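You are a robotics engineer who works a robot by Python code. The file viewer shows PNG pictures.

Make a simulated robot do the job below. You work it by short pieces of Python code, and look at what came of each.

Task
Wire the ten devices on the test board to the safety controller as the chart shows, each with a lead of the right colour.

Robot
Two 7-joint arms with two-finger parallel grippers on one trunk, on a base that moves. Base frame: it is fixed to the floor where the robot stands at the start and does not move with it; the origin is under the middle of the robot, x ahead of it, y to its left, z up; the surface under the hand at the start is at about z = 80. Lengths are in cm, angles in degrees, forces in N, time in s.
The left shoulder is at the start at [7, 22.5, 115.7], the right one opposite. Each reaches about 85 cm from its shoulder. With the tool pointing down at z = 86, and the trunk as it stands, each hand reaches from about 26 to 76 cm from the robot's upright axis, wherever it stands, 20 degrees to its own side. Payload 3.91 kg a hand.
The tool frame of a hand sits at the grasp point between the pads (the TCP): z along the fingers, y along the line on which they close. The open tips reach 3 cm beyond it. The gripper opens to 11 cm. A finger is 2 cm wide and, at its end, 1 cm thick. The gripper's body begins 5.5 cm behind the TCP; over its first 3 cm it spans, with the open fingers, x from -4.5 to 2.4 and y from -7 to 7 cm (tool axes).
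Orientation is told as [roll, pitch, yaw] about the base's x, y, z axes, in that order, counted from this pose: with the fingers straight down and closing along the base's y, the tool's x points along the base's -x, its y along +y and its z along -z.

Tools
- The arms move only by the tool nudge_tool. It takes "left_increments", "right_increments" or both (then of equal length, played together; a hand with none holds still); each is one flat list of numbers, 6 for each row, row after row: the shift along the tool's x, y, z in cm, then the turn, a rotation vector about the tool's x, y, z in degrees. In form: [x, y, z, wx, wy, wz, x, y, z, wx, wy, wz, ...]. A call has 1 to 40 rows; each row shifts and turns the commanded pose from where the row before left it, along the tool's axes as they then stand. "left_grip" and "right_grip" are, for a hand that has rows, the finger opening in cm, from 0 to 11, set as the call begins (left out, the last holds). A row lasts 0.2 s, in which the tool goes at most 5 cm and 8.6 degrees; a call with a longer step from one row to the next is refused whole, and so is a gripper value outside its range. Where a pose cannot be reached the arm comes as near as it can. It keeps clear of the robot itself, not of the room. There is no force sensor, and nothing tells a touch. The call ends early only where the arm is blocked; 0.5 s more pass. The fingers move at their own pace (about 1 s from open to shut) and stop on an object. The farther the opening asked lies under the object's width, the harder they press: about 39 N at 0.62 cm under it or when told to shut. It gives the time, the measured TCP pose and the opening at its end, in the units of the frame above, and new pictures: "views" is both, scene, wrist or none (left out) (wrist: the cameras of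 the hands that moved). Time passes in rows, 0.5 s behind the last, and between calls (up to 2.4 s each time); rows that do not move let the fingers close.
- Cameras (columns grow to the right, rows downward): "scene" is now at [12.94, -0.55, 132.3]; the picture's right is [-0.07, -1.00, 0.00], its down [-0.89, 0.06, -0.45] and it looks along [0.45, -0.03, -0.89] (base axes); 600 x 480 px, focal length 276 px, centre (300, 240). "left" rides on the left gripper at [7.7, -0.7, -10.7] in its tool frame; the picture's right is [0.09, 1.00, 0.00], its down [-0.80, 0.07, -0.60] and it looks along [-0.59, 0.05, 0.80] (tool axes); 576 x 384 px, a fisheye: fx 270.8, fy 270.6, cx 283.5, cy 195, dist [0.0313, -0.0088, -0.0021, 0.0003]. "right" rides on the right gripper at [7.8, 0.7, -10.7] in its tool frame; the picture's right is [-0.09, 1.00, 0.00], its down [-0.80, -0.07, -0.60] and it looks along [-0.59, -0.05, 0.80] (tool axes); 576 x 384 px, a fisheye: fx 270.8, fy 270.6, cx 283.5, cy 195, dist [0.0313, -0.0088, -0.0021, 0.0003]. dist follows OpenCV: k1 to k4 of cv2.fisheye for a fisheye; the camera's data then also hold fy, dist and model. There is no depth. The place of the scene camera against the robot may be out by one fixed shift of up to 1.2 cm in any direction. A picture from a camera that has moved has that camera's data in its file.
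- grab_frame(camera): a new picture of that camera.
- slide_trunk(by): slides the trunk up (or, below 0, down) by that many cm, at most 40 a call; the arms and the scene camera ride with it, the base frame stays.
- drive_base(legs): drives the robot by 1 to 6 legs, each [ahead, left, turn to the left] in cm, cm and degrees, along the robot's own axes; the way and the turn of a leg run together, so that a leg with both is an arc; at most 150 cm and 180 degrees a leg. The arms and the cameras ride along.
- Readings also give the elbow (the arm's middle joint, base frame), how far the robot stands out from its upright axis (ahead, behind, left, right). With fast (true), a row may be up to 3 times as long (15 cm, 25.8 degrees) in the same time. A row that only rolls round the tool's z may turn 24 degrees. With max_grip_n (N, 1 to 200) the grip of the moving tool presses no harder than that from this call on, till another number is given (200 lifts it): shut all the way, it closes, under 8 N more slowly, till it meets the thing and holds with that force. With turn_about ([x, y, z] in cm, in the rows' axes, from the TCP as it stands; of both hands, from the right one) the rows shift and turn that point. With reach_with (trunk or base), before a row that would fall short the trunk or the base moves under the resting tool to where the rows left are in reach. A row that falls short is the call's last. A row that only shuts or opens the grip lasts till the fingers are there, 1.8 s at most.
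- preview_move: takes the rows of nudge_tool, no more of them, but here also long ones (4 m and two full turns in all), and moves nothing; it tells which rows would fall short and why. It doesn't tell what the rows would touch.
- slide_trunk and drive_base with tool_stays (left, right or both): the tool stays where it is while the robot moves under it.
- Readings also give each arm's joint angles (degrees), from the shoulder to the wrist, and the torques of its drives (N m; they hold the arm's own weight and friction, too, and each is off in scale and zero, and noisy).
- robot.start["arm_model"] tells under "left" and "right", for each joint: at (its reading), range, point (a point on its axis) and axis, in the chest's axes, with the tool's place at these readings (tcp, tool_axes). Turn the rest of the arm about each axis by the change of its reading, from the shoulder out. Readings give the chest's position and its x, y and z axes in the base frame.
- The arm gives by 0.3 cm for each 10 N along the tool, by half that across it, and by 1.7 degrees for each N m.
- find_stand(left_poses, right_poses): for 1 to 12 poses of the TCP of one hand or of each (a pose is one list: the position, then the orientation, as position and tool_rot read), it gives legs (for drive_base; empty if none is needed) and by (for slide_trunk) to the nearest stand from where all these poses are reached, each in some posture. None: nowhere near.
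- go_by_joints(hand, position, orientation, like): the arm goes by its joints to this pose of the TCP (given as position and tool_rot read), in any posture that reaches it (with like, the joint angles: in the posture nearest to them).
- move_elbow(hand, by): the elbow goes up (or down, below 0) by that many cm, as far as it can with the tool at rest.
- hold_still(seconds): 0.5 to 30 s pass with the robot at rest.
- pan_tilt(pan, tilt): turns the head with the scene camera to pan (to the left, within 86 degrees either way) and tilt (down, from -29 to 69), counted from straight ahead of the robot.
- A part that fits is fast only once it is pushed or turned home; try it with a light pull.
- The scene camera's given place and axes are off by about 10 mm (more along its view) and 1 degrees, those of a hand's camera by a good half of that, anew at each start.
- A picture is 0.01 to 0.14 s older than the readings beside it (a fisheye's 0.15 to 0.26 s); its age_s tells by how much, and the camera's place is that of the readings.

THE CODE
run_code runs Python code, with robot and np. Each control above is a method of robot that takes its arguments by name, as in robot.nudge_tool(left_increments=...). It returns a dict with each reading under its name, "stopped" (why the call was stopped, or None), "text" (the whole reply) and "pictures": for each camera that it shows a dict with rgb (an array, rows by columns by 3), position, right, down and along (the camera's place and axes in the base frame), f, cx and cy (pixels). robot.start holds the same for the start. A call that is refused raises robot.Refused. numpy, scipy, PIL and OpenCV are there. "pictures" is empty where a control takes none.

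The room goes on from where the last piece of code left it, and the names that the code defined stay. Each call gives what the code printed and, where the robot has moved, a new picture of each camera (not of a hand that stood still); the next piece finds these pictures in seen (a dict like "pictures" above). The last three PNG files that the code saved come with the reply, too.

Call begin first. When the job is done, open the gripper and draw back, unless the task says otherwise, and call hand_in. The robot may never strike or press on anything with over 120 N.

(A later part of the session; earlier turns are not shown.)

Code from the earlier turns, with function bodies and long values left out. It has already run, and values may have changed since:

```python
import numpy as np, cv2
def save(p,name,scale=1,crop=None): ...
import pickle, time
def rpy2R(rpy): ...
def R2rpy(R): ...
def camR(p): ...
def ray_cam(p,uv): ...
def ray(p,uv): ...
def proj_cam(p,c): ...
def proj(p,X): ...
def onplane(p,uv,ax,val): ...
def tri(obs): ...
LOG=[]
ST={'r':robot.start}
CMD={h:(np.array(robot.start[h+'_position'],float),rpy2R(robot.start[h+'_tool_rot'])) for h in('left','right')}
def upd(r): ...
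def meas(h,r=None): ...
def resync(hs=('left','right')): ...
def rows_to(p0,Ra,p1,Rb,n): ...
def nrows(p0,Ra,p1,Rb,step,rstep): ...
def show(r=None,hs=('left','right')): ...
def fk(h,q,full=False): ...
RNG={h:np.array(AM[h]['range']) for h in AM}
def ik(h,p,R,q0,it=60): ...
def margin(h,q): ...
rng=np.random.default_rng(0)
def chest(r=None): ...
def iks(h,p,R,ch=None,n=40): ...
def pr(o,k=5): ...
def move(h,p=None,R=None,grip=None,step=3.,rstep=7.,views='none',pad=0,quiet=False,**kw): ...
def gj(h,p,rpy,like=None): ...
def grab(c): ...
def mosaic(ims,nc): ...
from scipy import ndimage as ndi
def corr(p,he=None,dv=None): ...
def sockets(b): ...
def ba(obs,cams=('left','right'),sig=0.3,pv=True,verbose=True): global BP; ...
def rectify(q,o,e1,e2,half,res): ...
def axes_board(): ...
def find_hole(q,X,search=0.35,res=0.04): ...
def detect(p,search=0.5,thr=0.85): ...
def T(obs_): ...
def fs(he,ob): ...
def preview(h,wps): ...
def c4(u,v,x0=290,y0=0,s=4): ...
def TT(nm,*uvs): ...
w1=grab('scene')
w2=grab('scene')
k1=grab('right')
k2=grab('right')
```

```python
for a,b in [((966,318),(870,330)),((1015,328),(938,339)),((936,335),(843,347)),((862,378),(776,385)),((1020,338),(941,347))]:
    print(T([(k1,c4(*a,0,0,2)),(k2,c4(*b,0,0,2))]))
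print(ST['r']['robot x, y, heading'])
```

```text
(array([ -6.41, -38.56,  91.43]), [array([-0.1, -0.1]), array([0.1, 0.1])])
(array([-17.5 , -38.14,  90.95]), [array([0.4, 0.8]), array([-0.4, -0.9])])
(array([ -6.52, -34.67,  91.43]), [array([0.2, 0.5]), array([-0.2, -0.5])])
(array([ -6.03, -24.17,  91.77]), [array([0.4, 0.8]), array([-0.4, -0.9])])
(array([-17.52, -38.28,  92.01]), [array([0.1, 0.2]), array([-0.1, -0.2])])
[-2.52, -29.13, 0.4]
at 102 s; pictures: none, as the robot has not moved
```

```python
from scipy.optimize import minimize
def sdbox(P,lo,hi):
    lo=np.array(lo,float);hi=np.array(hi,float); d=np.maximum(lo-P,P-hi)
    return np.linalg.norm(np.maximum(d,0),axis=-1)+np.minimum(d.max(-1),0)
def sdcap(P,a,b,r):
    a=np.array(a,float);b=np.array(b,float); t=np.clip((P-a)@(b-a)/((b-a)@(b-a)),0,1)
    return np.linalg.norm(P-a-t[:,None]*(b-a),axis=-1)-r
WALL=81.3
def env(P):
    return dict(board=sdbox(P,[59.7,-45.2,70],[61.2,46.5,142.5]),wall=WALL-P[:,0],
      table=sdbox(P,[9.7,-62,70],[79.7,63,80]),dev=sdbox(P,[53,-42,81],[60,43,113]),
      footR=sdbox(P,[61,-40.6,70],[75.8,-37.4,82.7]),footL=sdbox(P,[61,38.6,70],[75.8,41.8,82.7]),
      braceR=sdcap(P,[74.2,-39,82.6],[61.2,-39,122],1.3),braceL=sdcap(P,[74.1,40.2,82.6],[61.1,40.2,122],1.3),
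      benchR=sdbox(P,[9,-200,70],[80,-63,95]),benchL=sdbox(P,[9,64,70],[80,200,86]),cardL=sdbox(P,[45,69,80],[75,110,118]))
def tool_spheres(h,w=3.0):
    S=[];N=[]
    def add(n,x,y,z,r): S.append((x,y,z,r));N.append(n)
    for y in np.linspace(-5.6,5.6,7):
        for x in(-1.2,1.2):
            for z in(-6.6,-9.0): add('body',x,y,z,1.5)
    for y in(-1,1):
        for z in(-8.5,-11): add('box',-3.4,y,z,1.6)
    add('cam',8.0,0.7 if h=='right' else -0.7,-11.3,2.6); add('cam',5,0,-12.5,1.8)
    add('flange',0,0,-12,3.7); add('flange',0,0,-14.5,3.7)
    for s in(-1,1):
        for z in(-4.5,-3,-1.5,0): add('finger',0,s*(w/2+0.8),z,1.2)
        for x in(-0.5,0.5):
            for z in(1.5,2.5): add('tip',x,s*(w/2+0.5),z,0.55)
    return np.array(S),N
def rz(a): a=np.radians(a); return np.array([[np.cos(a),-np.sin(a),0],[np.sin(a),np.cos(a),0],[0,0,1]])
TS={h:tool_spheres(h) for h in('left','right')}
def body(h,q,b):
    p,Rt,pts,axs=fk(h,q,True); S,N=TS[h]
    Pn=[p+S[:,:3]@Rt.T]; rad=[S[:,3]]; names=list(N)
    def add(n,X,r): X=np.atleast_2d(X); Pn.append(X); rad.append(np.full(len(X),r)); names.extend([n]*len(X))
    t=np.linspace(0,1,6)[:,None]; add('upper',pts[1]+t*(pts[3]-pts[1]),5.5); add('elbow',pts[3],6.5)
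    t=np.linspace(0.15,0.95,14)[:,None]; add('fore',pts[3]+t*(pts[4]-pts[3]),3.9)
    add('j5',pts[4]+np.outer([-1.6,1.6],axs[4]),3.8); add('j56',(pts[4]+pts[5])/2,3.8); add('j6',pts[5]+np.outer([-1.2,1.2],axs[5]),3.6)
    Rb=rz(b[2]); o=np.array([b[0]+0.4*Rb[0,0],b[1]+0.4*Rb[1,0],b[3]])
    return np.vstack(Pn)@Rb.T+o,np.concatenate(rad),names,Rb@p+o,Rb@Rt
def clear(h,q,b,detail=False,skiptip=True):
    P,rad,names,p,R=body(h,q,b); E=env(P)
    D=np.array([E[k]-rad for k in E]); ks=list(E)
    if skiptip: D[ks.index('table'),[i for i,n in enumerate(names) if n in('tip','finger')]]=9
    if detail:
        out={}
        for i,k in enumerate(ks):
            j=D[i].argmin()
            if D[i,j]<5: out[k+'-'+names[j]]=round(float(D[i,j]),1)
        return out
    return D.min(0),p,R
def base_clear(b):
    Rb=rz(b[2])[:2,:2]; col=np.array([[-3.5,9.6],[-3.5,-9.6],[-15.5,9.6],[-15.5,-9.6]])@Rb.T+b[:2]
    legs=np.array([[17,-53],[17,54.2],[17,-70.6],[17,70.8],[30,-53],[30,54.2]])
    return np.r_[9.7-col[:,0],np.linalg.norm(legs-b[:2],axis=1)-27.2-3]
def solve_reach(h,G,axis,x0,fixb=None):
    lo,hi=RNG[h].T
    def cons(x):
        q=x[:7]*10;b=x[7:11]*[1,1,10,1]; D,p,R=clear(h,q,b)
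        return np.r_[D-x[11],base_clear(b)-1.0,(-R[2,2])-np.sin(np.radians(20))]
    def eq(x):
        q=x[:7]*10;b=x[7:11]*[1,1,10,1]; p,R=fk(h,q); Rb=rz(b[2]); p=Rb@(p+[0.4,0,0])+[b[0],b[1],b[3]]; R=Rb@R
        return np.r_[p+2.0*R[:,2]-G,10*R[2,1]]
    def ax(x):
        p,R=fk(h,x[:7]*10); R=rz(x[9]*10)@R; return 10*(0.35**2-(R[:,1]@axis)**2)
    bnds=[((l+8)/10,(u-8)/10) for l,u in zip(lo,hi)]+([(-30,15),(-120,120),(-12,12),(108,143)] if fixb is None else [(v,v) for v in np.array(fixb)/[1,1,10,1]])+[(-10,6)]
    s=minimize(lambda x:-x[11],x0,jac=lambda x:np.r_[np.zeros(11),-1],constraints=[dict(type='ineq',fun=cons),dict(type='ineq',fun=ax),dict(type='eq',fun=eq)],bounds=bnds,method='SLSQP',options=dict(maxiter=80))
    ok=np.abs(eq(s.x)).max()<0.05 and cons(s.x).min()>-0.05
    return s.x,ok
t0=time.time(); SOL=[]
G=np.array([72.5,-18.5,81.3])
for k in range(8):
    b=np.array([7,-24,30,rng.uniform(112,130)]); Rg=rpy2R([0,-45,90] if k%4==3 else [0,45,-90])
    pc=rz(b[2]).T@(G-2*Rg[:,2]-[b[0],b[1],b[3]]); lo,hi=RNG['right'].T
    best=None
    for _ in range(15):
        q,ok=ik('right',pc,rz(b[2]).T@Rg,lo+(hi-lo)*(0.1+0.8*rng.random(7)))
        D,p,R=clear('right',q,b); sc_=D.min()-np.linalg.norm(p+2*R[:,2]-G)
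        if best is None or sc_>best[0]: best=(sc_,q)
    x,ok=solve_reach('right',G,np.array([0,1,0.]),np.r_[best[1]/10,b/[1,1,10,1],-2])
    q=x[:7]*10;b=x[7:11]*[1,1,10,1]; D,p,R=clear('right',q,b)
    print(ok,round(x[11],2),q.round(),b.round(1),R2rpy(R).round(),clear('right',q,b,True),round(time.time()-t0))
    if ok: SOL.append(x)
```

```text
True -3.84 [ 72.  10. 132.  11.  76.   7. -27.] [  7.4 -23.3  24.4 126.8] [ -0.  28. -70.] {'board-fore': -3.8, 'wall-body': -0.2, 'dev-fore': -3.8, 'braceR-fore': 0.1} 1
True -1.7 [  62.   55.  -69.   62.  -53.   53. -151.] [  7.6 -23.3  26.3 108. ] [ -0.  70. -78.] {'board-fore': -1.7, 'wall-body': -0.5, 'table-box': 0.1, 'dev-fore': 1.7, 'footR-j6': 1.6, 'braceR-j6': -1.7, 'benchR-elbow': 3.9} 1
True -1.7 [  62.   55.  -69.   62.  -53.   53. -151.] [  7.6 -23.3  26.3 108. ] [ -0.  70. -78.] {'board-fore': -1.7, 'wall-body': -0.5, 'table-box': 0.1, 'dev-fore': 1.7, 'footR-j6': 1.6, 'braceR-j6': -1.7, 'benchR-elbow': 3.9} 2
True -3.84 [ 75.   6. 135.  17.  76.  10. 149.] [  7.9 -23.1  22.  125.5] [  0. -29. 110.] {'board-fore': -3.8, 'wall-body': -0.2, 'dev-fore': -3.8, 'braceR-fore': 0.1} 3
True -3.9 [  56.   50. -103.   20.  -41.   65. -164.] [  1.7 -17.7  45.7 131. ] [ -0.  40. -70.] {'board-fore': -3.9, 'wall-body': -0.7, 'dev-fore': -3.9, 'braceR-fore': 3.9} 4
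True -3.84 [ 72.  11. 132.  11.  76.   7. -27.] [  7.1 -23.4  25.4 126.9] [ -0.  29. -70.] {'board-fore': -3.8, 'wall-body': -0.2, 'dev-fore': -3.8, 'braceR-fore': 0.1} 4
True -3.85 [ 77.   2. 135.  20.  76.  10. -32.] [  8.8 -22.9  19.1 124.8] [ -0.  29. -70.] {'board-fore': -3.8, 'wall-body': -0.2, 'dev-fore': -3.8, 'braceR-fore': 0.1} 6
True -3.8 [ 31.  32.  -5.  49. -76. -16.   1.] [  6.8 -23.4  30.8 126.1] [ -0. -44.  91.] {'board-fore': -3.8, 'wall-body': 1.6, 'table-cam': 2.8, 'dev-fore': -3.8, 'footR-cam': 2.1, 'braceR-fore': -3.8} 6
at 102 s; pictures: none, as the robot has not moved
```

```python
def side(h,q,b):
    p,Rt,pts,axs=fk(h,q,True); Rb=rz(b[2]); W=pts@Rb.T+[b[0],b[1],b[3]]
    e=np.array([60.5,-45.2 if h=='right' else 46.5]); d=W[4,:2]-W[3,:2]; d/=np.linalg.norm(d); v=e-W[3,:2]
    return (d[0]*v[1]-d[1]*v[0])*(1 if h=='right' else -1)
def solve_reach(h,G,axis,x0,fixb=None,tolax=0.35,tolroll=0.0,minel=20):
    lo,hi=RNG[h].T
    def cons(x):
        q=x[:7]*10;b=x[7:11]*[1,1,10,1]; D,p,R=clear(h,q,b)
        return np.r_[D-x[11],base_clear(b)-1.0,10*((-R[2,2])-np.sin(np.radians(minel))),side(h,q,b)-4-x[11],10*(tolax-R[:,1]@axis),10*(tolax+R[:,1]@axis),10*(tolroll+1e-3-R[2,1]),10*(tolroll+1e-3+R[2,1])]
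    def eq(x):
        q=x[:7]*10;b=x[7:11]*[1,1,10,1]; p,R=fk(h,q); Rb=rz(b[2]); p=Rb@(p+[0.4,0,0])+[b[0],b[1],b[3]]; R=Rb@R
        return p+2.3*R[:,2]-G
    bnds=[((l+6)/10,(u-6)/10) for l,u in zip(lo,hi)]+([(-30,15),(-120,120),(-12,12),(100,143)] if fixb is None else [(v,v) for v in np.array(fixb)/[1,1,10,1]])+[(-20,6)]
    s=minimize(lambda x:-x[11],x0,jac=lambda x:np.r_[np.zeros(11),-1],constraints=[dict(type='ineq',fun=cons),dict(type='eq',fun=eq)],bounds=bnds,method='SLSQP',options=dict(maxiter=80))
    ok=np.abs(eq(s.x)).max()<0.05 and cons(s.x).min()>-0.05
    return s.x,ok
def search(h,G,n=30,**kw):
    sg=1 if h=='right' else -1; out=[]; lo,hi=RNG[h].T
    for k in range(n):
        b=np.array([7,-24*sg,rng.uniform(0,40)*sg,rng.uniform(105,130)]); el=rng.uniform(25,60); Rg=rpy2R([0,-el,90*sg] if k%2 else [0,el,-90*sg])
        pc=rz(b[2]).T@(G-2*Rg[:,2]-[b[0],b[1],b[3]]-[0,6*sg,0])
        q,ok=ik(h,pc,rz(b[2]).T@Rg,lo+(hi-lo)*(0.1+0.8*rng.random(7)))
        x,ok=solve_reach(h,G,np.array([0,1,0.]),np.r_[q/10,b/[1,1,10,1],-5],**kw)
        if ok: out.append(x)
    out.sort(key=lambda x:-x[11]); return out
def prs(h,out,k=8):
    last=None
    for x in out:
        if last is not None and np.abs(x-last).max()<0.3: continue
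        last=x; q=x[:7]*10;b=x[7:11]*[1,1,10,1]; D,p,R=clear(h,q,b)
        print(round(x[11],2),q.round(),b.round(1),R2rpy(R).round(),clear(h,q,b,True)); k-=1
        if k==0: break
t0=time.time()
o1=search('right',np.array([72.6,-19.0,81.0]),40); prs('right',o1); print(time.time()-t0)
o2=search('right',np.array([72.6,-19.0,81.0]),40,tolax=0.7,tolroll=0.4,minel=10); prs('right',o2)
```

```text
-0.9 [  70.   55.  -64.   63.  -68.   50. -153.] [  7.7 -23.2  25.8 100. ] [ -0.  68. -76.] {'board-fore': -0.9, 'wall-body': -0.9, 'table-box': 0.3, 'dev-fore': 2.4, 'footR-flange': 2.0, 'braceR-j6': -0.9, 'benchR-elbow': 2.5}
-1.25 [  95.   27. -141.   52.   58.   63.  -60.] [ 10.5 -22.5   9.9 100. ] [ -0.  70. -74.] {'board-fore': -1.2, 'wall-body': -1.2, 'table-box': -0.1, 'dev-fore': 2.1, 'footR-j5': -0.1, 'braceR-j56': -1.2}
-1.39 [ 68.  54. -56.  69. -72.  34.  33.] [  8.  -23.1  23.7 100. ] [  0. -59.  99.] {'board-fore': -1.4, 'wall-body': 0.0, 'table-cam': -1.4, 'dev-fore': 2.0, 'footR-cam': 0.1, 'braceR-fore': -1.4, 'benchR-elbow': 1.6}
-1.44 [-60. 113.  14.  70.  49.  64. -73.] [  5.3 -24.1  39.4 100. ] [ -0.  70. -74.] {'board-fore': -1.4, 'wall-body': -1.3, 'table-box': -0.1, 'dev-fore': 1.9, 'footR-j5': 0.9, 'braceR-j56': -1.4}
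-2.0 [-60. 133.  16.  75.  38.  54. 103.] [  7.6 -23.2  26.  100. ] [  0. -61. 102.] {'board-fore': -2.0, 'wall-body': -0.5, 'table-cam': -2.0, 'dev-fore': 1.4, 'footR-cam': 0.3, 'braceR-j5': -2.0}
-2.38 [ 42.  44. -24.  89. -66.   5.  48.] [  9.4 -22.7  16.2 100. ] [  0. -62.  77.] {'board-fore': -2.3, 'wall-body': 3.3, 'table-cam': -2.4, 'dev-fore': 0.8, 'footR-cam': 0.6, 'braceR-j6': -2.4, 'benchR-elbow': -0.7}
-2.39 [ 39.  47. -21.  90. -65.   6.  49.] [  8.9 -22.9  18.9 100. ] [  0. -62.  77.] {'board-fore': -2.3, 'wall-body': 3.3, 'table-cam': -2.4, 'dev-fore': 0.8, 'footR-cam': 0.6, 'braceR-j6': -2.4, 'benchR-elbow': -0.9}
-2.74 [ 101.   50. -141.   86.   17.   28.   87.] [  9.1 -22.8  17.6 109.4] [  0. -64.  81.] {'board-fore': -2.7, 'wall-body': 2.8, 'table-cam': -2.7, 'dev-j5': 0.1, 'footR-cam': 0.4, 'braceR-j6': -2.7}
16.9760000705719
-0.87 [  71.   56.  -66.   63.  -66.   52. -148.] [  7.7 -23.2  25.9 100. ] [-13.  68. -90.] {'board-fore': -0.9, 'wall-body': -0.9, 'table-box': 0.1, 'dev-fore': 2.4, 'footR-flange': 1.8, 'braceR-j6': -0.9, 'benchR-elbow': 2.4}
-1.19 [ 64.  51. -49.  64. -78.  34.  52.] [  7.9 -23.2  24.6 100. ] [ 40. -52.  54.] {'board-fore': -1.2, 'wall-body': -0.4, 'table-cam': -1.2, 'dev-fore': 2.1, 'footR-cam': 0.1, 'braceR-j6': -1.1, 'benchR-elbow': 3.1}
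-1.2 [ 70.  55. -61.  68. -69.  41.  58.] [  7.9 -23.2  24.5 100. ] [ 40. -52.  54.] {'board-fore': -1.2, 'wall-body': -0.3, 'table-cam': -1.2, 'dev-fore': 2.2, 'footR-cam': 0.1, 'braceR-fore': -1.2, 'benchR-elbow': 1.6}
-1.21 [  96.   29. -141.   54.   54.   63.  -81.] [ 10.3 -22.5  10.9 100. ] [ 40.  62. -30.] {'board-fore': -1.2, 'wall-j6': -1.2, 'table-body': -0.1, 'dev-fore': 2.2, 'footR-j5': 0.3, 'braceR-j56': -1.2}
-1.32 [ 65.  52. -50.  65. -78.  33.  -1.] [  7.9 -23.2  24.6 100. ] [-39. -50. 148.] {'board-fore': -1.3, 'wall-body': -0.0, 'table-cam': -1.3, 'dev-fore': 2.0, 'footR-cam': 2.2, 'braceR-j6': -1.0, 'benchR-elbow': 3.0}
-1.56 [  32.   40.  -24.   84.  -53.   19. -143.] [  9.8 -22.6  13.9 103.7] [  -0.   77. -101.] {'board-fore': -1.5, 'wall-body': 3.4, 'table-box': -1.6, 'dev-fore': 1.8, 'footR-j6': -1.4, 'braceR-j6': -1.6, 'benchR-elbow': -1.0}
-1.61 [ 102.   29. -141.   79.   38.   30.  -55.] [ 12.1 -22.2   0.7 100. ] [ -58.   65. -159.] {'board-fore': -1.6, 'wall-body': 2.9, 'table-body': -1.6, 'dev-j5': 0.7, 'footR-j6': -1.6, 'braceR-j6': -1.6, 'benchR-elbow': 4.3}
-1.61 [ 102.   29. -141.   79.   38.   30.  -86.] [ 12.1 -22.2   0.7 100. ] [ 35.  74. -63.] {'board-fore': -1.6, 'wall-body': 2.8, 'table-box': -1.6, 'dev-j5': 0.7, 'footR-j6': -1.6, 'braceR-j6': -1.6, 'benchR-elbow': 4.3}
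at 102 s; pictures: none, as the robot has not moved
```

```python
def allnear(h,q,b,thr):
    P,rad,names,p,R=body(h,q,b); E=env(P); out={}
    for k in E:
        D=E[k]-rad
        for j in np.where(D<thr)[0]:
            if k=='table' and names[j] in('tip','finger'): continue
            key=k+'-'+names[j]; out[key]=round(min(out.get(key,9),float(D[j])),1)
    return out
x=o1[0]; print(allnear('right',x[:7]*10,x[7:11]*[1,1,10,1],1.0))
for gx,gy in [(72.6,-20.5),(72.6,-23),(72.6,-26),(72.6,-30),(68.8,-20.5),(76,-20.5)]:
    o=search('right',np.array([gx,gy,81.0]),16,tolax=0.7,tolroll=0.3,minel=10); print(gx,gy); prs('right',o,3)
ob_=search('left',np.array([69.9,27.5,81.0]),24,tolax=0.5,tolroll=0.2,minel=10); print('black'); prs('left',ob_,5)
```

```text
{'board-fore': -0.9, 'wall-body': -0.9, 'wall-j6': -0.7, 'table-box': 0.3, 'braceR-fore': -0.7, 'braceR-j5': -0.3, 'braceR-j56': 0.2, 'braceR-j6': -0.9}
72.6 -20.5
-0.67 [  87.   22. -141.   46.   59.   60.  -80.] [ 11.2 -22.3   5.8 105.3] [ 42.  63. -32.] {'board-fore': -0.6, 'wall-body': -0.7, 'table-box': -0.3, 'dev-fore': 2.7, 'footR-flange': 0.5, 'braceR-j6': -0.7}
-1.08 [ 63.  23.   1.  26. -74.  -7. 166.] [ -5.8 -31.7  24.4 100.1] [ 48.  66. -52.] {'board-fore': -1.1, 'wall-body': 3.5, 'table-box': -1.1, 'dev-fore': 2.2, 'footR-flange': -0.6, 'braceR-j6': -1.1}
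-1.16 [ 32.  17. -11.  57. -71.   4. 166.] [ 11.  -22.4   6.8 115.6] [ 49.  66. -51.] {'board-fore': -1.1, 'wall-body': 3.4, 'table-box': -1.2, 'dev-fore': 2.2, 'footR-flange': -0.8, 'braceR-j6': -1.2}
72.6 -23
-0.27 [  84.   58.  -80.   69.  -70.   44. -141.] [  8.  -23.1  24.1 100. ] [-10.  52. -90.] {'board-fore': -0.3, 'wall-body': -0.3, 'table-box': 3.1, 'dev-fore': 3.0, 'footR-box': 2.5, 'braceR-j6': -0.3, 'benchR-elbow': 1.3}
-0.32 [ 55.  14.  14.   8. -68. -15. 166.] [ -0.  -26.9  14.6 117.9] [ -32.   67. -142.] {'board-fore': -0.3, 'wall-body': 4.3, 'table-box': -0.3, 'dev-j6': 1.9, 'footR-box': -0.3, 'braceR-flange': -0.0}
-0.36 [-60. 139.  20.  75.  30.  58. -74.] [  9.  -22.8  18.4 100. ] [-10.  55. -90.] {'board-fore': -0.4, 'wall-body': -0.4, 'table-box': 2.7, 'dev-fore': 3.0, 'footR-box': 2.0, 'braceR-flange': -0.4}
72.6 -26
-0.14 [ 77.  57. -75.  63. -78.  35.  -4.] [  7.8 -23.2  25.3 106.5] [-21. -41. 135.] {'board-fore': -0.1, 'wall-body': -0.1, 'table-cam': 2.6, 'dev-fore': 3.2, 'footR-cam': 1.3, 'braceR-flange': -0.1, 'benchR-elbow': 5.0}
-0.25 [  79.   57.  -75.   66.  -78.   33. -166.] [  7.9 -23.2  24.6 105.2] [  8.  43. -65.] {'board-fore': -0.2, 'wall-body': -0.2, 'table-body': 4.6, 'dev-fore': 3.2, 'footR-box': 2.5, 'braceR-flange': -0.2, 'benchR-elbow': 4.1}
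-0.32 [ 66.  55. -66.  56. -78.  33. 166.] [  7.6 -23.3  26.4 112. ] [ 24.  42. -41.] {'board-fore': -0.3, 'wall-body': -0.2, 'table-body': 3.1, 'dev-fore': 3.1, 'footR-body': 1.0, 'braceR-body': -0.3}
72.6 -30
-0.48 [ 86.  58. -90.  63. -78.  32.  47.] [  7.6 -23.3  26.2 109.8] [ 20. -27.  71.] {'board-fore': -0.5, 'wall-body': -0.5, 'table-body': 4.7, 'dev-fore': 2.8, 'footR-body': 3.0, 'braceR-flange': -0.5}
-0.81 [-60. 105.  53.  71. -73.  45.  49.] [  5.6 -24.   37.9 104. ] [ 20. -31.  73.] {'board-fore': -0.8, 'wall-body': -0.5, 'table-body': 4.4, 'dev-fore': 2.6, 'footR-body': 2.7, 'braceR-body': -0.8}
-1.26 [ -60.  102.   60.   76.  -78.   35. -160.] [  5.5 -24.   38.2 102.5] [  3.  31. -70.] {'board-fore': -1.3, 'wall-body': 0.2, 'dev-fore': 2.0, 'footR-body': 3.5, 'braceR-box': -1.3}
68.8 -20.5
-0.54 [  31.   30.  -16.   79.  -73.   10. -156.] [ 10.5 -22.5  10.1 107.4] [ -0.  72. -95.] {'board-fore': -0.5, 'table-elbow': -0.5, 'dev-body': 0.8, 'footR-flange': -0.1, 'braceR-j6': -0.5, 'benchR-elbow': 1.5}
-1.21 [  86.   44. -141.   51.   56.   47.  -83.] [ -2.  -28.2  26.9 106.2] [ 49.  67. -36.] {'board-fore': -1.2, 'wall-body': 4.9, 'table-box': -1.2, 'dev-j5': 1.7, 'footR-flange': -0.9, 'braceR-j6': -1.2}
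-1.33 [  81.   57.  -86.   63.  -67.   69. -161.] [  7.5 -23.3  27.  100. ] [ -2.  72. -67.] {'board-fore': -1.3, 'wall-j6': -0.7, 'table-box': -0.6, 'dev-fore': 2.1, 'footR-flange': 0.5, 'braceR-fore': -1.3, 'benchR-elbow': 3.0}
76 -20.5
-1.27 [  63.   49.  -43.   71.  -76.   14. -141.] [  8.4 -23.   21.8 100. ] [  3.  50. -90.] {'board-fore': -1.3, 'wall-body': -1.3, 'table-box': 3.6, 'dev-fore': 2.0, 'footR-box': 4.5, 'braceR-j6': -1.3, 'benchR-elbow': 2.0}
-1.44 [-60. 134.   4.  77.  47.  36. -70.] [  7.4 -23.3  27.5 103.4] [  2.  62. -90.] {'board-fore': -1.4, 'wall-body': -1.4, 'table-box': 1.4, 'dev-fore': 1.9, 'footR-box': 2.3, 'braceR-j56': -1.4}
-1.45 [-60. 129.   3.  77.  46.  37. -73.] [  6.7 -23.5  31.1 104.6] [  2.  63. -90.] {'board-fore': -1.4, 'wall-body': -1.4, 'table-box': 1.3, 'dev-fore': 1.9, 'footR-box': 2.2, 'braceR-j6': -1.5}
black
-0.42 [  -8.   56.   23.   95.  -68.   12. -154.] [  5.6  25.2 -34.4 107.3] [-19.  55.  79.] {'board-j5': -0.4, 'table-box': 2.2, 'dev-body': 0.8, 'footL-box': -0.4, 'braceL-flange': -0.4, 'benchL-elbow': -0.4, 'cardL-elbow': 4.1}
-0.42 [-20.  73. -59.   8.  78.  42. -44.] [-13.7  36.5 -77.5 112.1] [-19.  55.  79.] {'board-body': -0.4, 'table-box': 2.2, 'dev-body': 0.8, 'footL-box': -0.4, 'braceL-flange': -0.4}
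-0.42 [145.  62. 130.  81.  63.  21. -78.] [ -3.   30.3 -54.9 108.9] [-19.  55.  79.] {'board-j56': -0.4, 'table-box': 2.2, 'dev-body': 0.8, 'footL-box': -0.4, 'braceL-body': -0.4}
-0.42 [ -20.   52.   41.   95.  -73.   12. -157.] [  5.1  24.2 -40.6 107.7] [-19.  55.  79.] {'board-body': -0.4, 'table-box': 2.2, 'dev-body': 0.8, 'footL-box': -0.4, 'braceL-body': -0.4, 'benchL-elbow': 1.0}
-0.42 [  38.   40.  -48.   72.  -51.   15. -166.] [ 11.1  23.6  -6.6 121.1] [-19.  55.  79.] {'board-body': -0.4, 'table-box': 2.2, 'dev-body': 0.8, 'footL-box': -0.4, 'braceL-body': -0.4, 'cardL-elbow': 3.7}
at 102 s; pictures: none, as the robot has not moved
```

```python
move('right',[42,-55,108],[0,-15,70]); move('right',[44,-55,108],[0,-30,0])
r=upd(robot.drive_base(legs=[[-20,0,0]])); resync(); show(); print(r['robot x, y, heading'])
move('left',[22,12,105],[0,-30,0])
upd(robot.pan_tilt(pan=-10,tilt=35))
print(LOG[-1]['position'],chest())
for p_,o in [([25,-33,120],[0,-30,0]),([25,-30,122],[0,-30,90]),([25,-28,125],[0,-60,80]),([25,-28,128],[0,-80,90])]:
    print(p_,o); pr(iks('right',p_,o),2)
```

```text
left [20.96, -1.1, 105.16] [0.0, -30.1, 0.2] w 11.0 q [65.8, 78.7, -75.9, 129.7, -63.3, -31.6, 132.0]
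right [23.36, -55.19, 108.12] [0.2, -30.2, 0.2] w 2.97 q [100.0, 72.0, -105.8, 127.7, -64.6, -25.4, 140.7]
[-22.82, -29.11, 0.2]
[ 29.85 -69.98 107.09] (array([-22.58, -29.04, 132.61]), array([[ 1., -0.,  0.],
       [ 0.,  1.,  0.],
       [-0., -0.,  1.]]))
[25, -33, 120] [0, -30, 0]
[25, -30, 122] [0, -30, 90]
  m27 [ 117.   35. -103.  102.  -57.   32.   80.] [  7. -67. 144.]
  m18 [109.  35. -92. 101. -66.  28.  76.] [  8. -67. 141.]
[25, -28, 125] [0, -60, 80]
  m30 [ 74.  47. -59. 113. -54.  13.  79.] [  5. -72. 128.]
  m30 [ 88.  52. -76. 114. -42.  17.  84.] [  4. -74. 132.]
[25, -28, 128] [0, -80, 90]
  m35 [ 56.  44. -42. 108. -49.  27.  66.] [  4. -71. 121.]
  m34 [ 73.  53. -66. 110. -29.  32.  75.] [  3. -74. 128.]
at 112 s; pictures: scene, right, left
```

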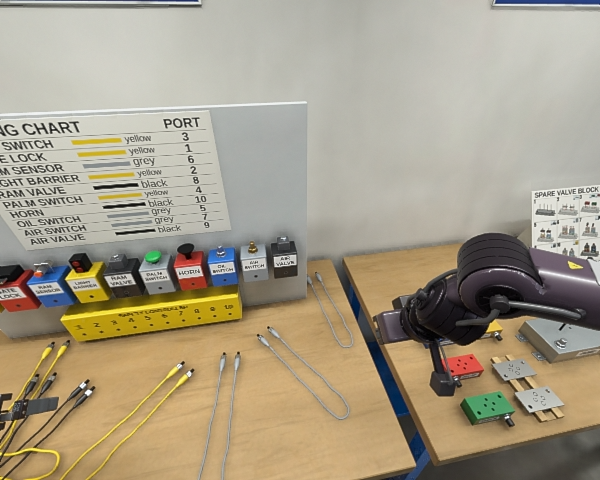

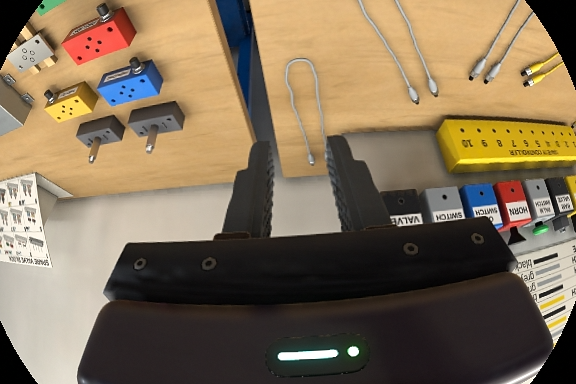

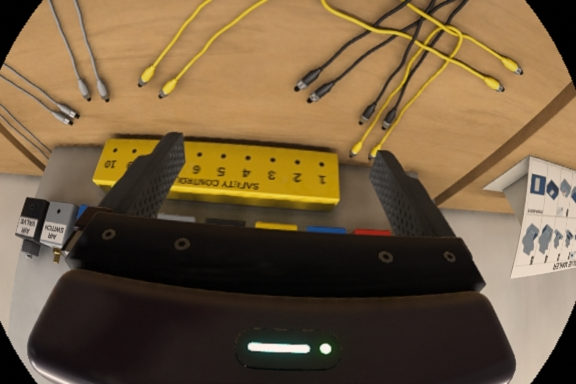

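```python
move('right',[25,-40,115],[0,-40,50]); move('right',[24,-22,128],[0,-75,90]); move('right',[22,-20,138],[0,-88,90])
upd(robot.pan_tilt(pan=-5,tilt=25)); show()
def gridview(p,o,e1,e2,half,res=0.025,stepg=1,lab=2):
    im,uv,X=rectify(corr(p),np.array(o,float),np.array(e1,float),np.array(e2,float),half,res); im=im.copy(); H,W=im.shape[:2]; ov=im.copy()
    for k in np.arange(-int(half[0]),int(half[0])+1,stepg):
        x=int(round((W-1)/2+k/res)); cv2.line(ov,(x,0),(x,H),(0,255,0) if k else (255,0,0),1)
        if k%lab==0: cv2.putText(im,'%g'%k,(x+2,12),0,0.45,(255,0,0),1)
    for k in np.arange(-int(half[1]),int(half[1])+1,stepg):
        y=int(round((H-1)/2+k/res)); cv2.line(ov,(0,y),(W,y),(0,255,0) if k else (255,0,0),1)
        if k%lab==0: cv2.putText(im,'%g'%k,(2,y-2),0,0.45,(255,0,0),1)
    return cv2.addWeighted(im,0.75,ov,0.25,0)
def toolview(h,name):
    p=grab('scene'); pt,Rt=meas(h); o=pt-12*Rt[:,2]; v=corr(p)['position']-o; e2=np.cross(Rt[:,2],v); e2/=np.linalg.norm(e2)
    print('e2 in tool',Rt.T@e2,'view',Rt.T@v)
    im=gridview(p,o,-Rt[:,2],e2,(20,12),0.03); im=(255*(im/255.)**0.6).astype(np.uint8); save(im,name); return p
pt,Rt=CMD['right']; v=corr(grab('scene'))['position']-(pt-12*Rt[:,2]); vt=Rt.T@v; a=np.degrees(np.arctan2(vt[1],vt[0])); print(a)
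def roll(h,a): move(h,None,CMD[h][1]@rz(a),rstep=20)
roll('right',a-90 if a>0 else a+90); tv=[toolview('right','a.png')]; show()
```

```text
dev right [ 0.47  0.11 -0.22] 0.4
  dev right [ 0.48  0.08 -0.3 ] 0.1
  dev right [ 0.49  0.05 -0.4 ] 0.5
left [22.29, 11.96, 104.74] [0.0, -29.9, 0.2] w 11.0 q [60.9, 95.7, -73.5, 119.8, -49.5, -15.2, 109.4]
right [22.33, -19.92, 137.6] [7.9, -88.0, 82.3] w 2.97 q [91.8, 45.2, -81.5, 112.7, -8.6, 22.8, 94.6]
122.94252636867061
e2 in tool [-1.    0.02  0.  ] view [ 0.54 31.77 -0.14]
left [22.35, 11.97, 104.67] [0.0, -29.9, 0.2] w 11.0 q [68.7, 95.7, -80.3, 119.9, -50.6, -15.3, 109.1]
right [22.43, -19.91, 137.85] [85.9, -56.7, 3.5] w 2.97 q [88.6, 44.5, -76.4, 112.3, -12.9, 22.6, 126.2]
at 120 s; pictures: scene, right, a.png
```

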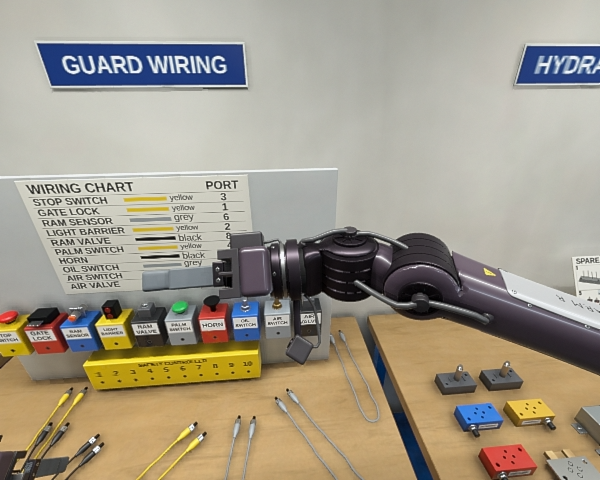

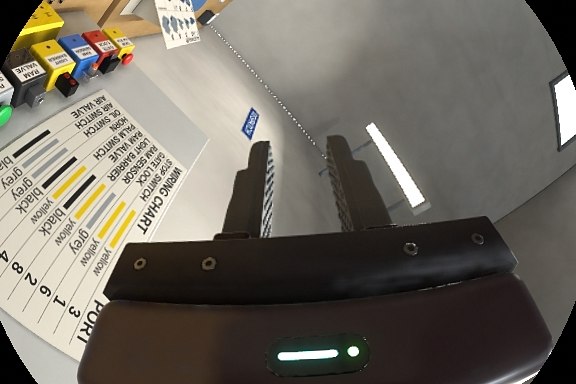

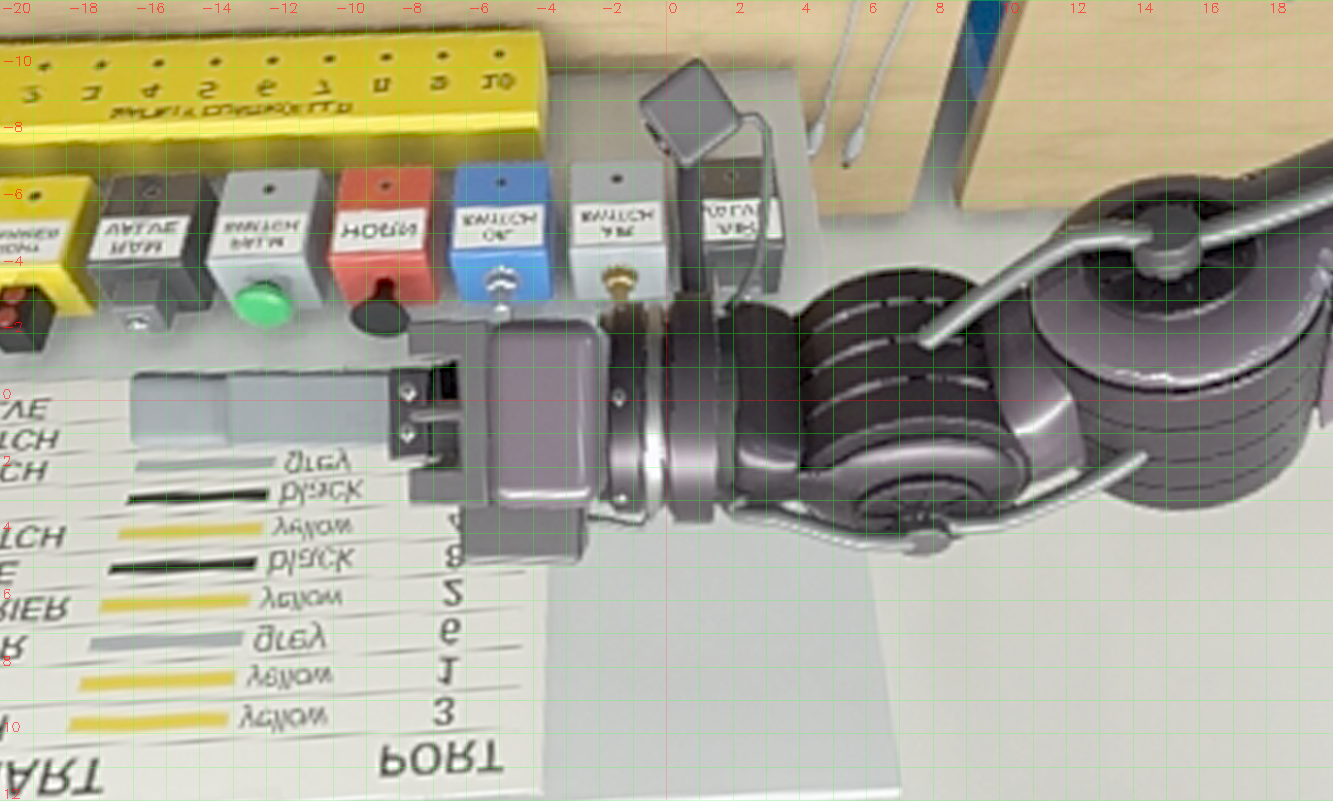

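```python
roll('right',-90); tv.append(toolview('right','a.png')); show()
upd(robot.pan_tilt(pan=-40,tilt=25)); p=grab('scene')
c,C=chest(); pt,Rt,pts,axs=fk('right',ST['r']['right_joint angles'],True); W=pts@C.T+c; Wa=axs@C.T
o=(W[3]+W[4])/2; e1=(W[3]-W[4])/np.linalg.norm(W[3]-W[4]); v=corr(p)['position']-o; e2=np.cross(e1,v); e2/=np.linalg.norm(e2); print('e2.axis4,axis5',e2@Wa[3],e2@Wa[4],np.linalg.norm(v))
im=gridview(p,o,e1,e2,(22,9),0.033); save((255*(im/255.)**0.6).astype(np.uint8),'b.png')
```

```text
e2 in tool [-0. -1.  0.] view [-31.93   0.14  -0.15]
left [22.37, 11.97, 104.7] [0.0, -29.9, 0.2] w 11.0 q [67.6, 95.5, -79.7, 119.7, -50.2, -15.4, 109.1]
right [22.43, -19.89, 137.82] [-87.5, -32.9, 178.7] w 2.97 q [100.3, 45.5, -91.9, 112.6, -0.8, 22.9, 41.5]
e2.axis4,axis5 -0.7602511290194969 -0.648031926595666 34.20663616023229
at 123 s; pictures: scene, right, a.png, b.png
```

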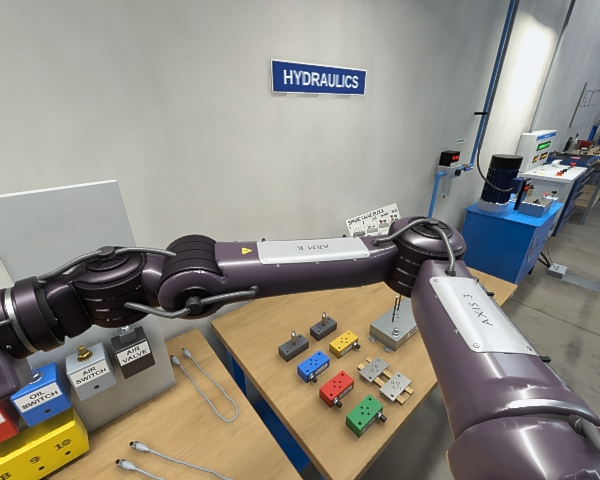

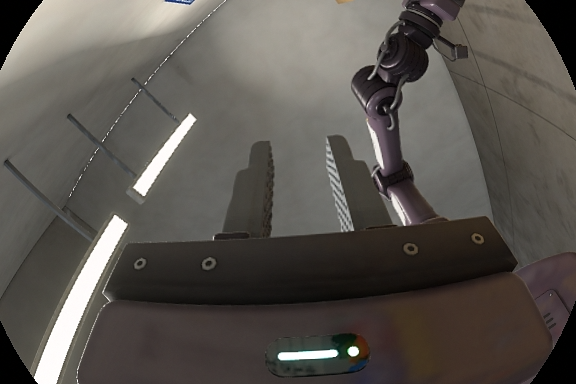

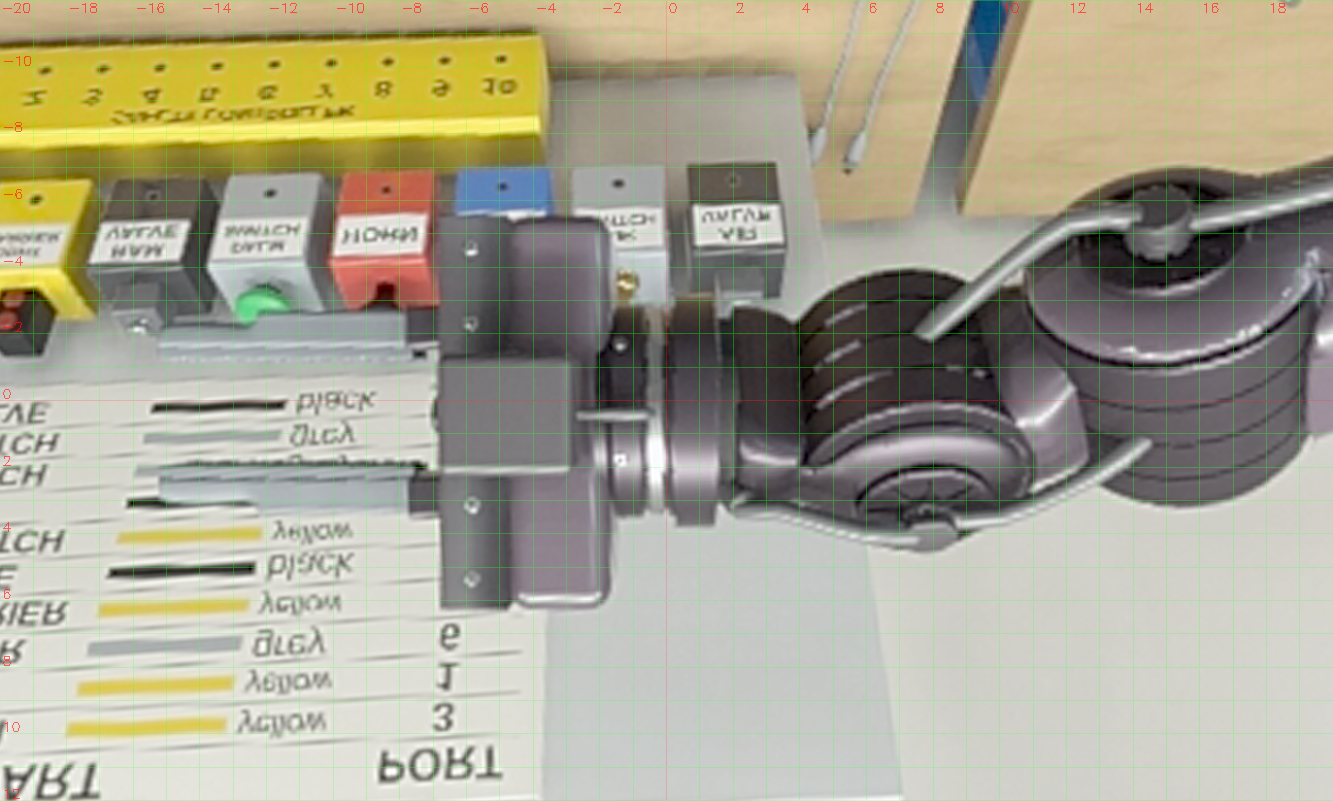

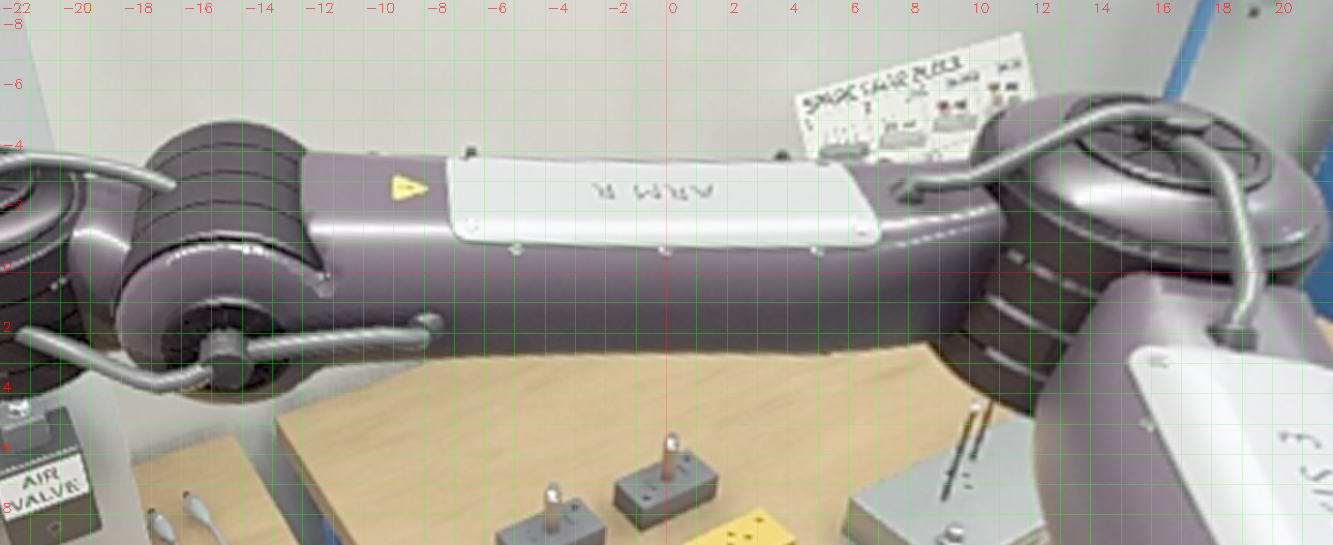

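```python
def sweep(views,yc,zc,half,xs,s1=0.8,s2=4,res=0.2):
    out=[]
    for x in xs:
        L=[]
        for p in views:
            im,uv,X=rectify(corr(p),np.array([x,yc,zc]),np.array([0,-1.,0]),np.array([0,0,-1.]),half,res)
            g=np.log(im.astype(float).mean(2)+1); g=ndi.gaussian_filter(g,s1/res)-ndi.gaussian_filter(g,s2/res); m=int(s2/res); g=g[m:-m,m:-m]
            L.append((g-g.mean())/g.std())
        out.append(np.mean([(L[i]*L[j]).mean() for i in range(len(L)) for j in range(i)]))
    return np.array(out)
xs=np.arange(76,90.1,0.5)
for views,yc,zc,half in [([LOG[9],w1],0,165.3,(27,8)),([LOG[9],tv[0]],0,165.3,(27,8)),([LOG[9],w1],0,190,(35,14)),([LOG[9],w1],-50,170,(18,22)),([LOG[9],w2],-65,152,(18,12))]:
    o=sweep(views,yc,zc,half,xs,*( (0.2,1.5) if zc==165.3 else (0.5,3))); print(yc,zc,xs[o.argmax()],o.max().round(2),o[::2].round(2))
ims=[rectify(corr(p),np.array([82,0,175.]),np.array([0,-1.,0]),np.array([0,0,-1.]),(70,30),0.12)[0] for p in (LOG[9],w1)]
save(np.vstack([np.clip((i.astype(float)-np.median(i))*3+128,0,255).astype(np.uint8) for i in ims]),'a.png')
```

```text
0 165.3 80.5 0.94 [ 0.11  0.14  0.09  0.29  0.79  0.93  0.55  0.24  0.19  0.19  0.12  0.01 -0.06 -0.07 -0.04]
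0 165.3 80.5 0.95 [ 0.28  0.3   0.35  0.58  0.89  0.9   0.56  0.22  0.09  0.11  0.12  0.1   0.03 -0.03 -0.07]
0 190 82.0 0.96 [-0.58 -0.81 -0.83 -0.78 -0.64 -0.1   0.96  0.93  0.87  0.8   0.72  0.65  0.58  0.51  0.43]
-50 170 81.5 0.95 [0.67 0.75 0.82 0.88 0.93 0.95 0.95 0.92 0.87 0.79 0.69 0.59 0.48 0.36 0.25]
-65 152 79.5 0.1 [ 0.1   0.09  0.1   0.1   0.1   0.09  0.07  0.05  0.04  0.02  0.01 -0.   -0.01 -0.02 -0.02]
at 123 s; pictures: a.png
```

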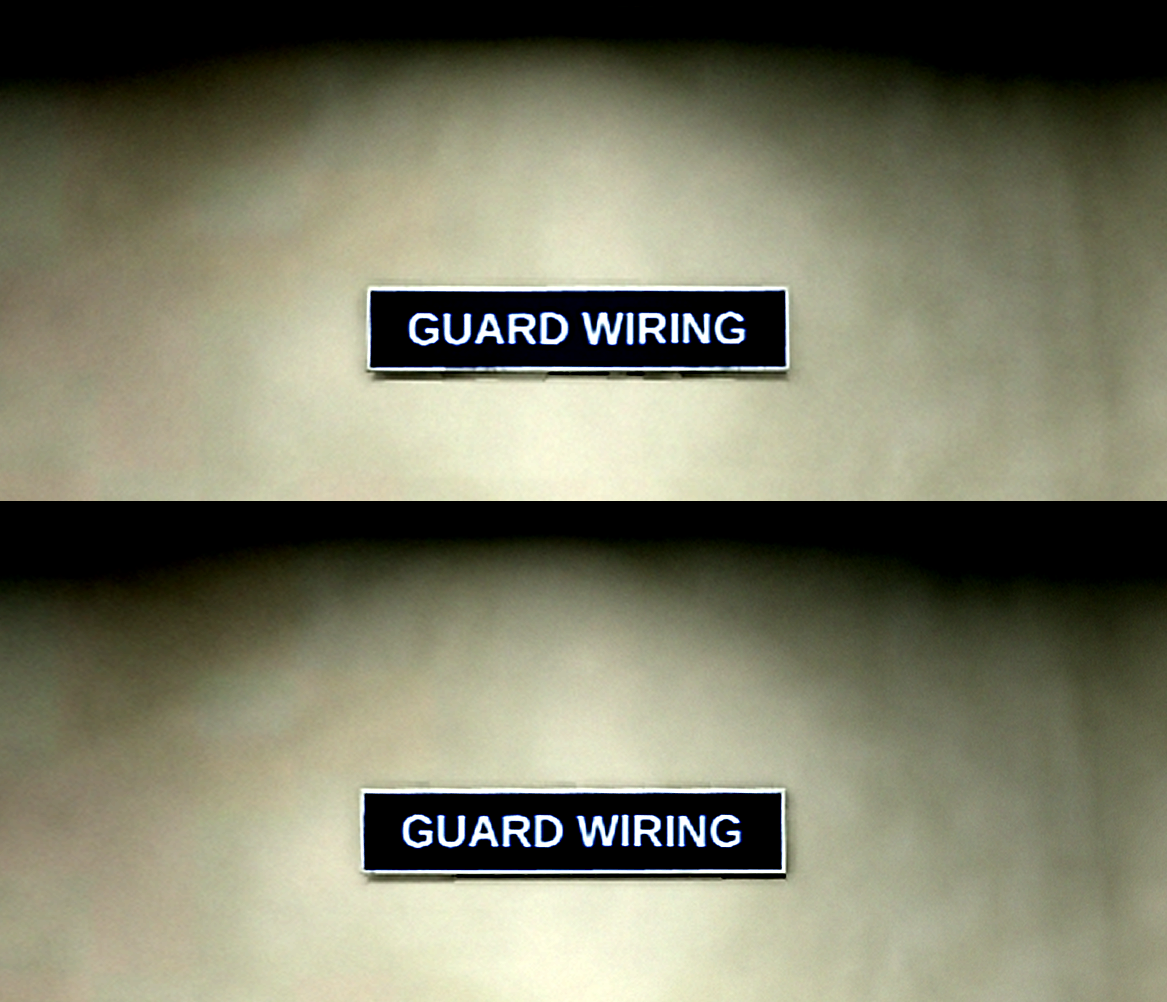

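```python
Rn=rz(25)@CMD['right'][1]
preview('right',[([24,-28,122],Rn)])
move('right',[24,-28,122],Rn); ch1=grab('right'); show(); 
move('right',[24,-32,108],Rn); ch2=grab('right'); show()
save(np.ascontiguousarray(np.rot90(ch1['rgb'])),'a.png',2); save(np.ascontiguousarray(np.rot90(ch2['rgb'])),'b.png',2)
```

```text
every row is in reach
left [22.21, 11.93, 104.8] [-0.1, -30.1, 0.2] w 11.0 q [67.6, 95.7, -79.7, 119.8, -50.1, -15.4, 109.0]
right [24.39, -27.95, 121.77] [-87.5, -33.2, -156.1] w 2.97 q [86.5, 42.2, -101.9, 90.4, 3.0, 66.4, 21.7]
  dev right [ 0.48  0.05 -0.31] 0.4
left [22.24, 11.93, 104.79] [-0.1, -30.1, 0.2] w 11.0 q [67.6, 95.7, -79.7, 119.8, -50.1, -15.4, 109.0]
right [24.48, -31.95, 107.69] [-87.5, -33.2, -156.1] w 2.97 q [75.9, 39.0, -110.4, 77.9, 6.3, 73.8, 8.0]
at 126 s; pictures: scene, right, a.png, b.png
```

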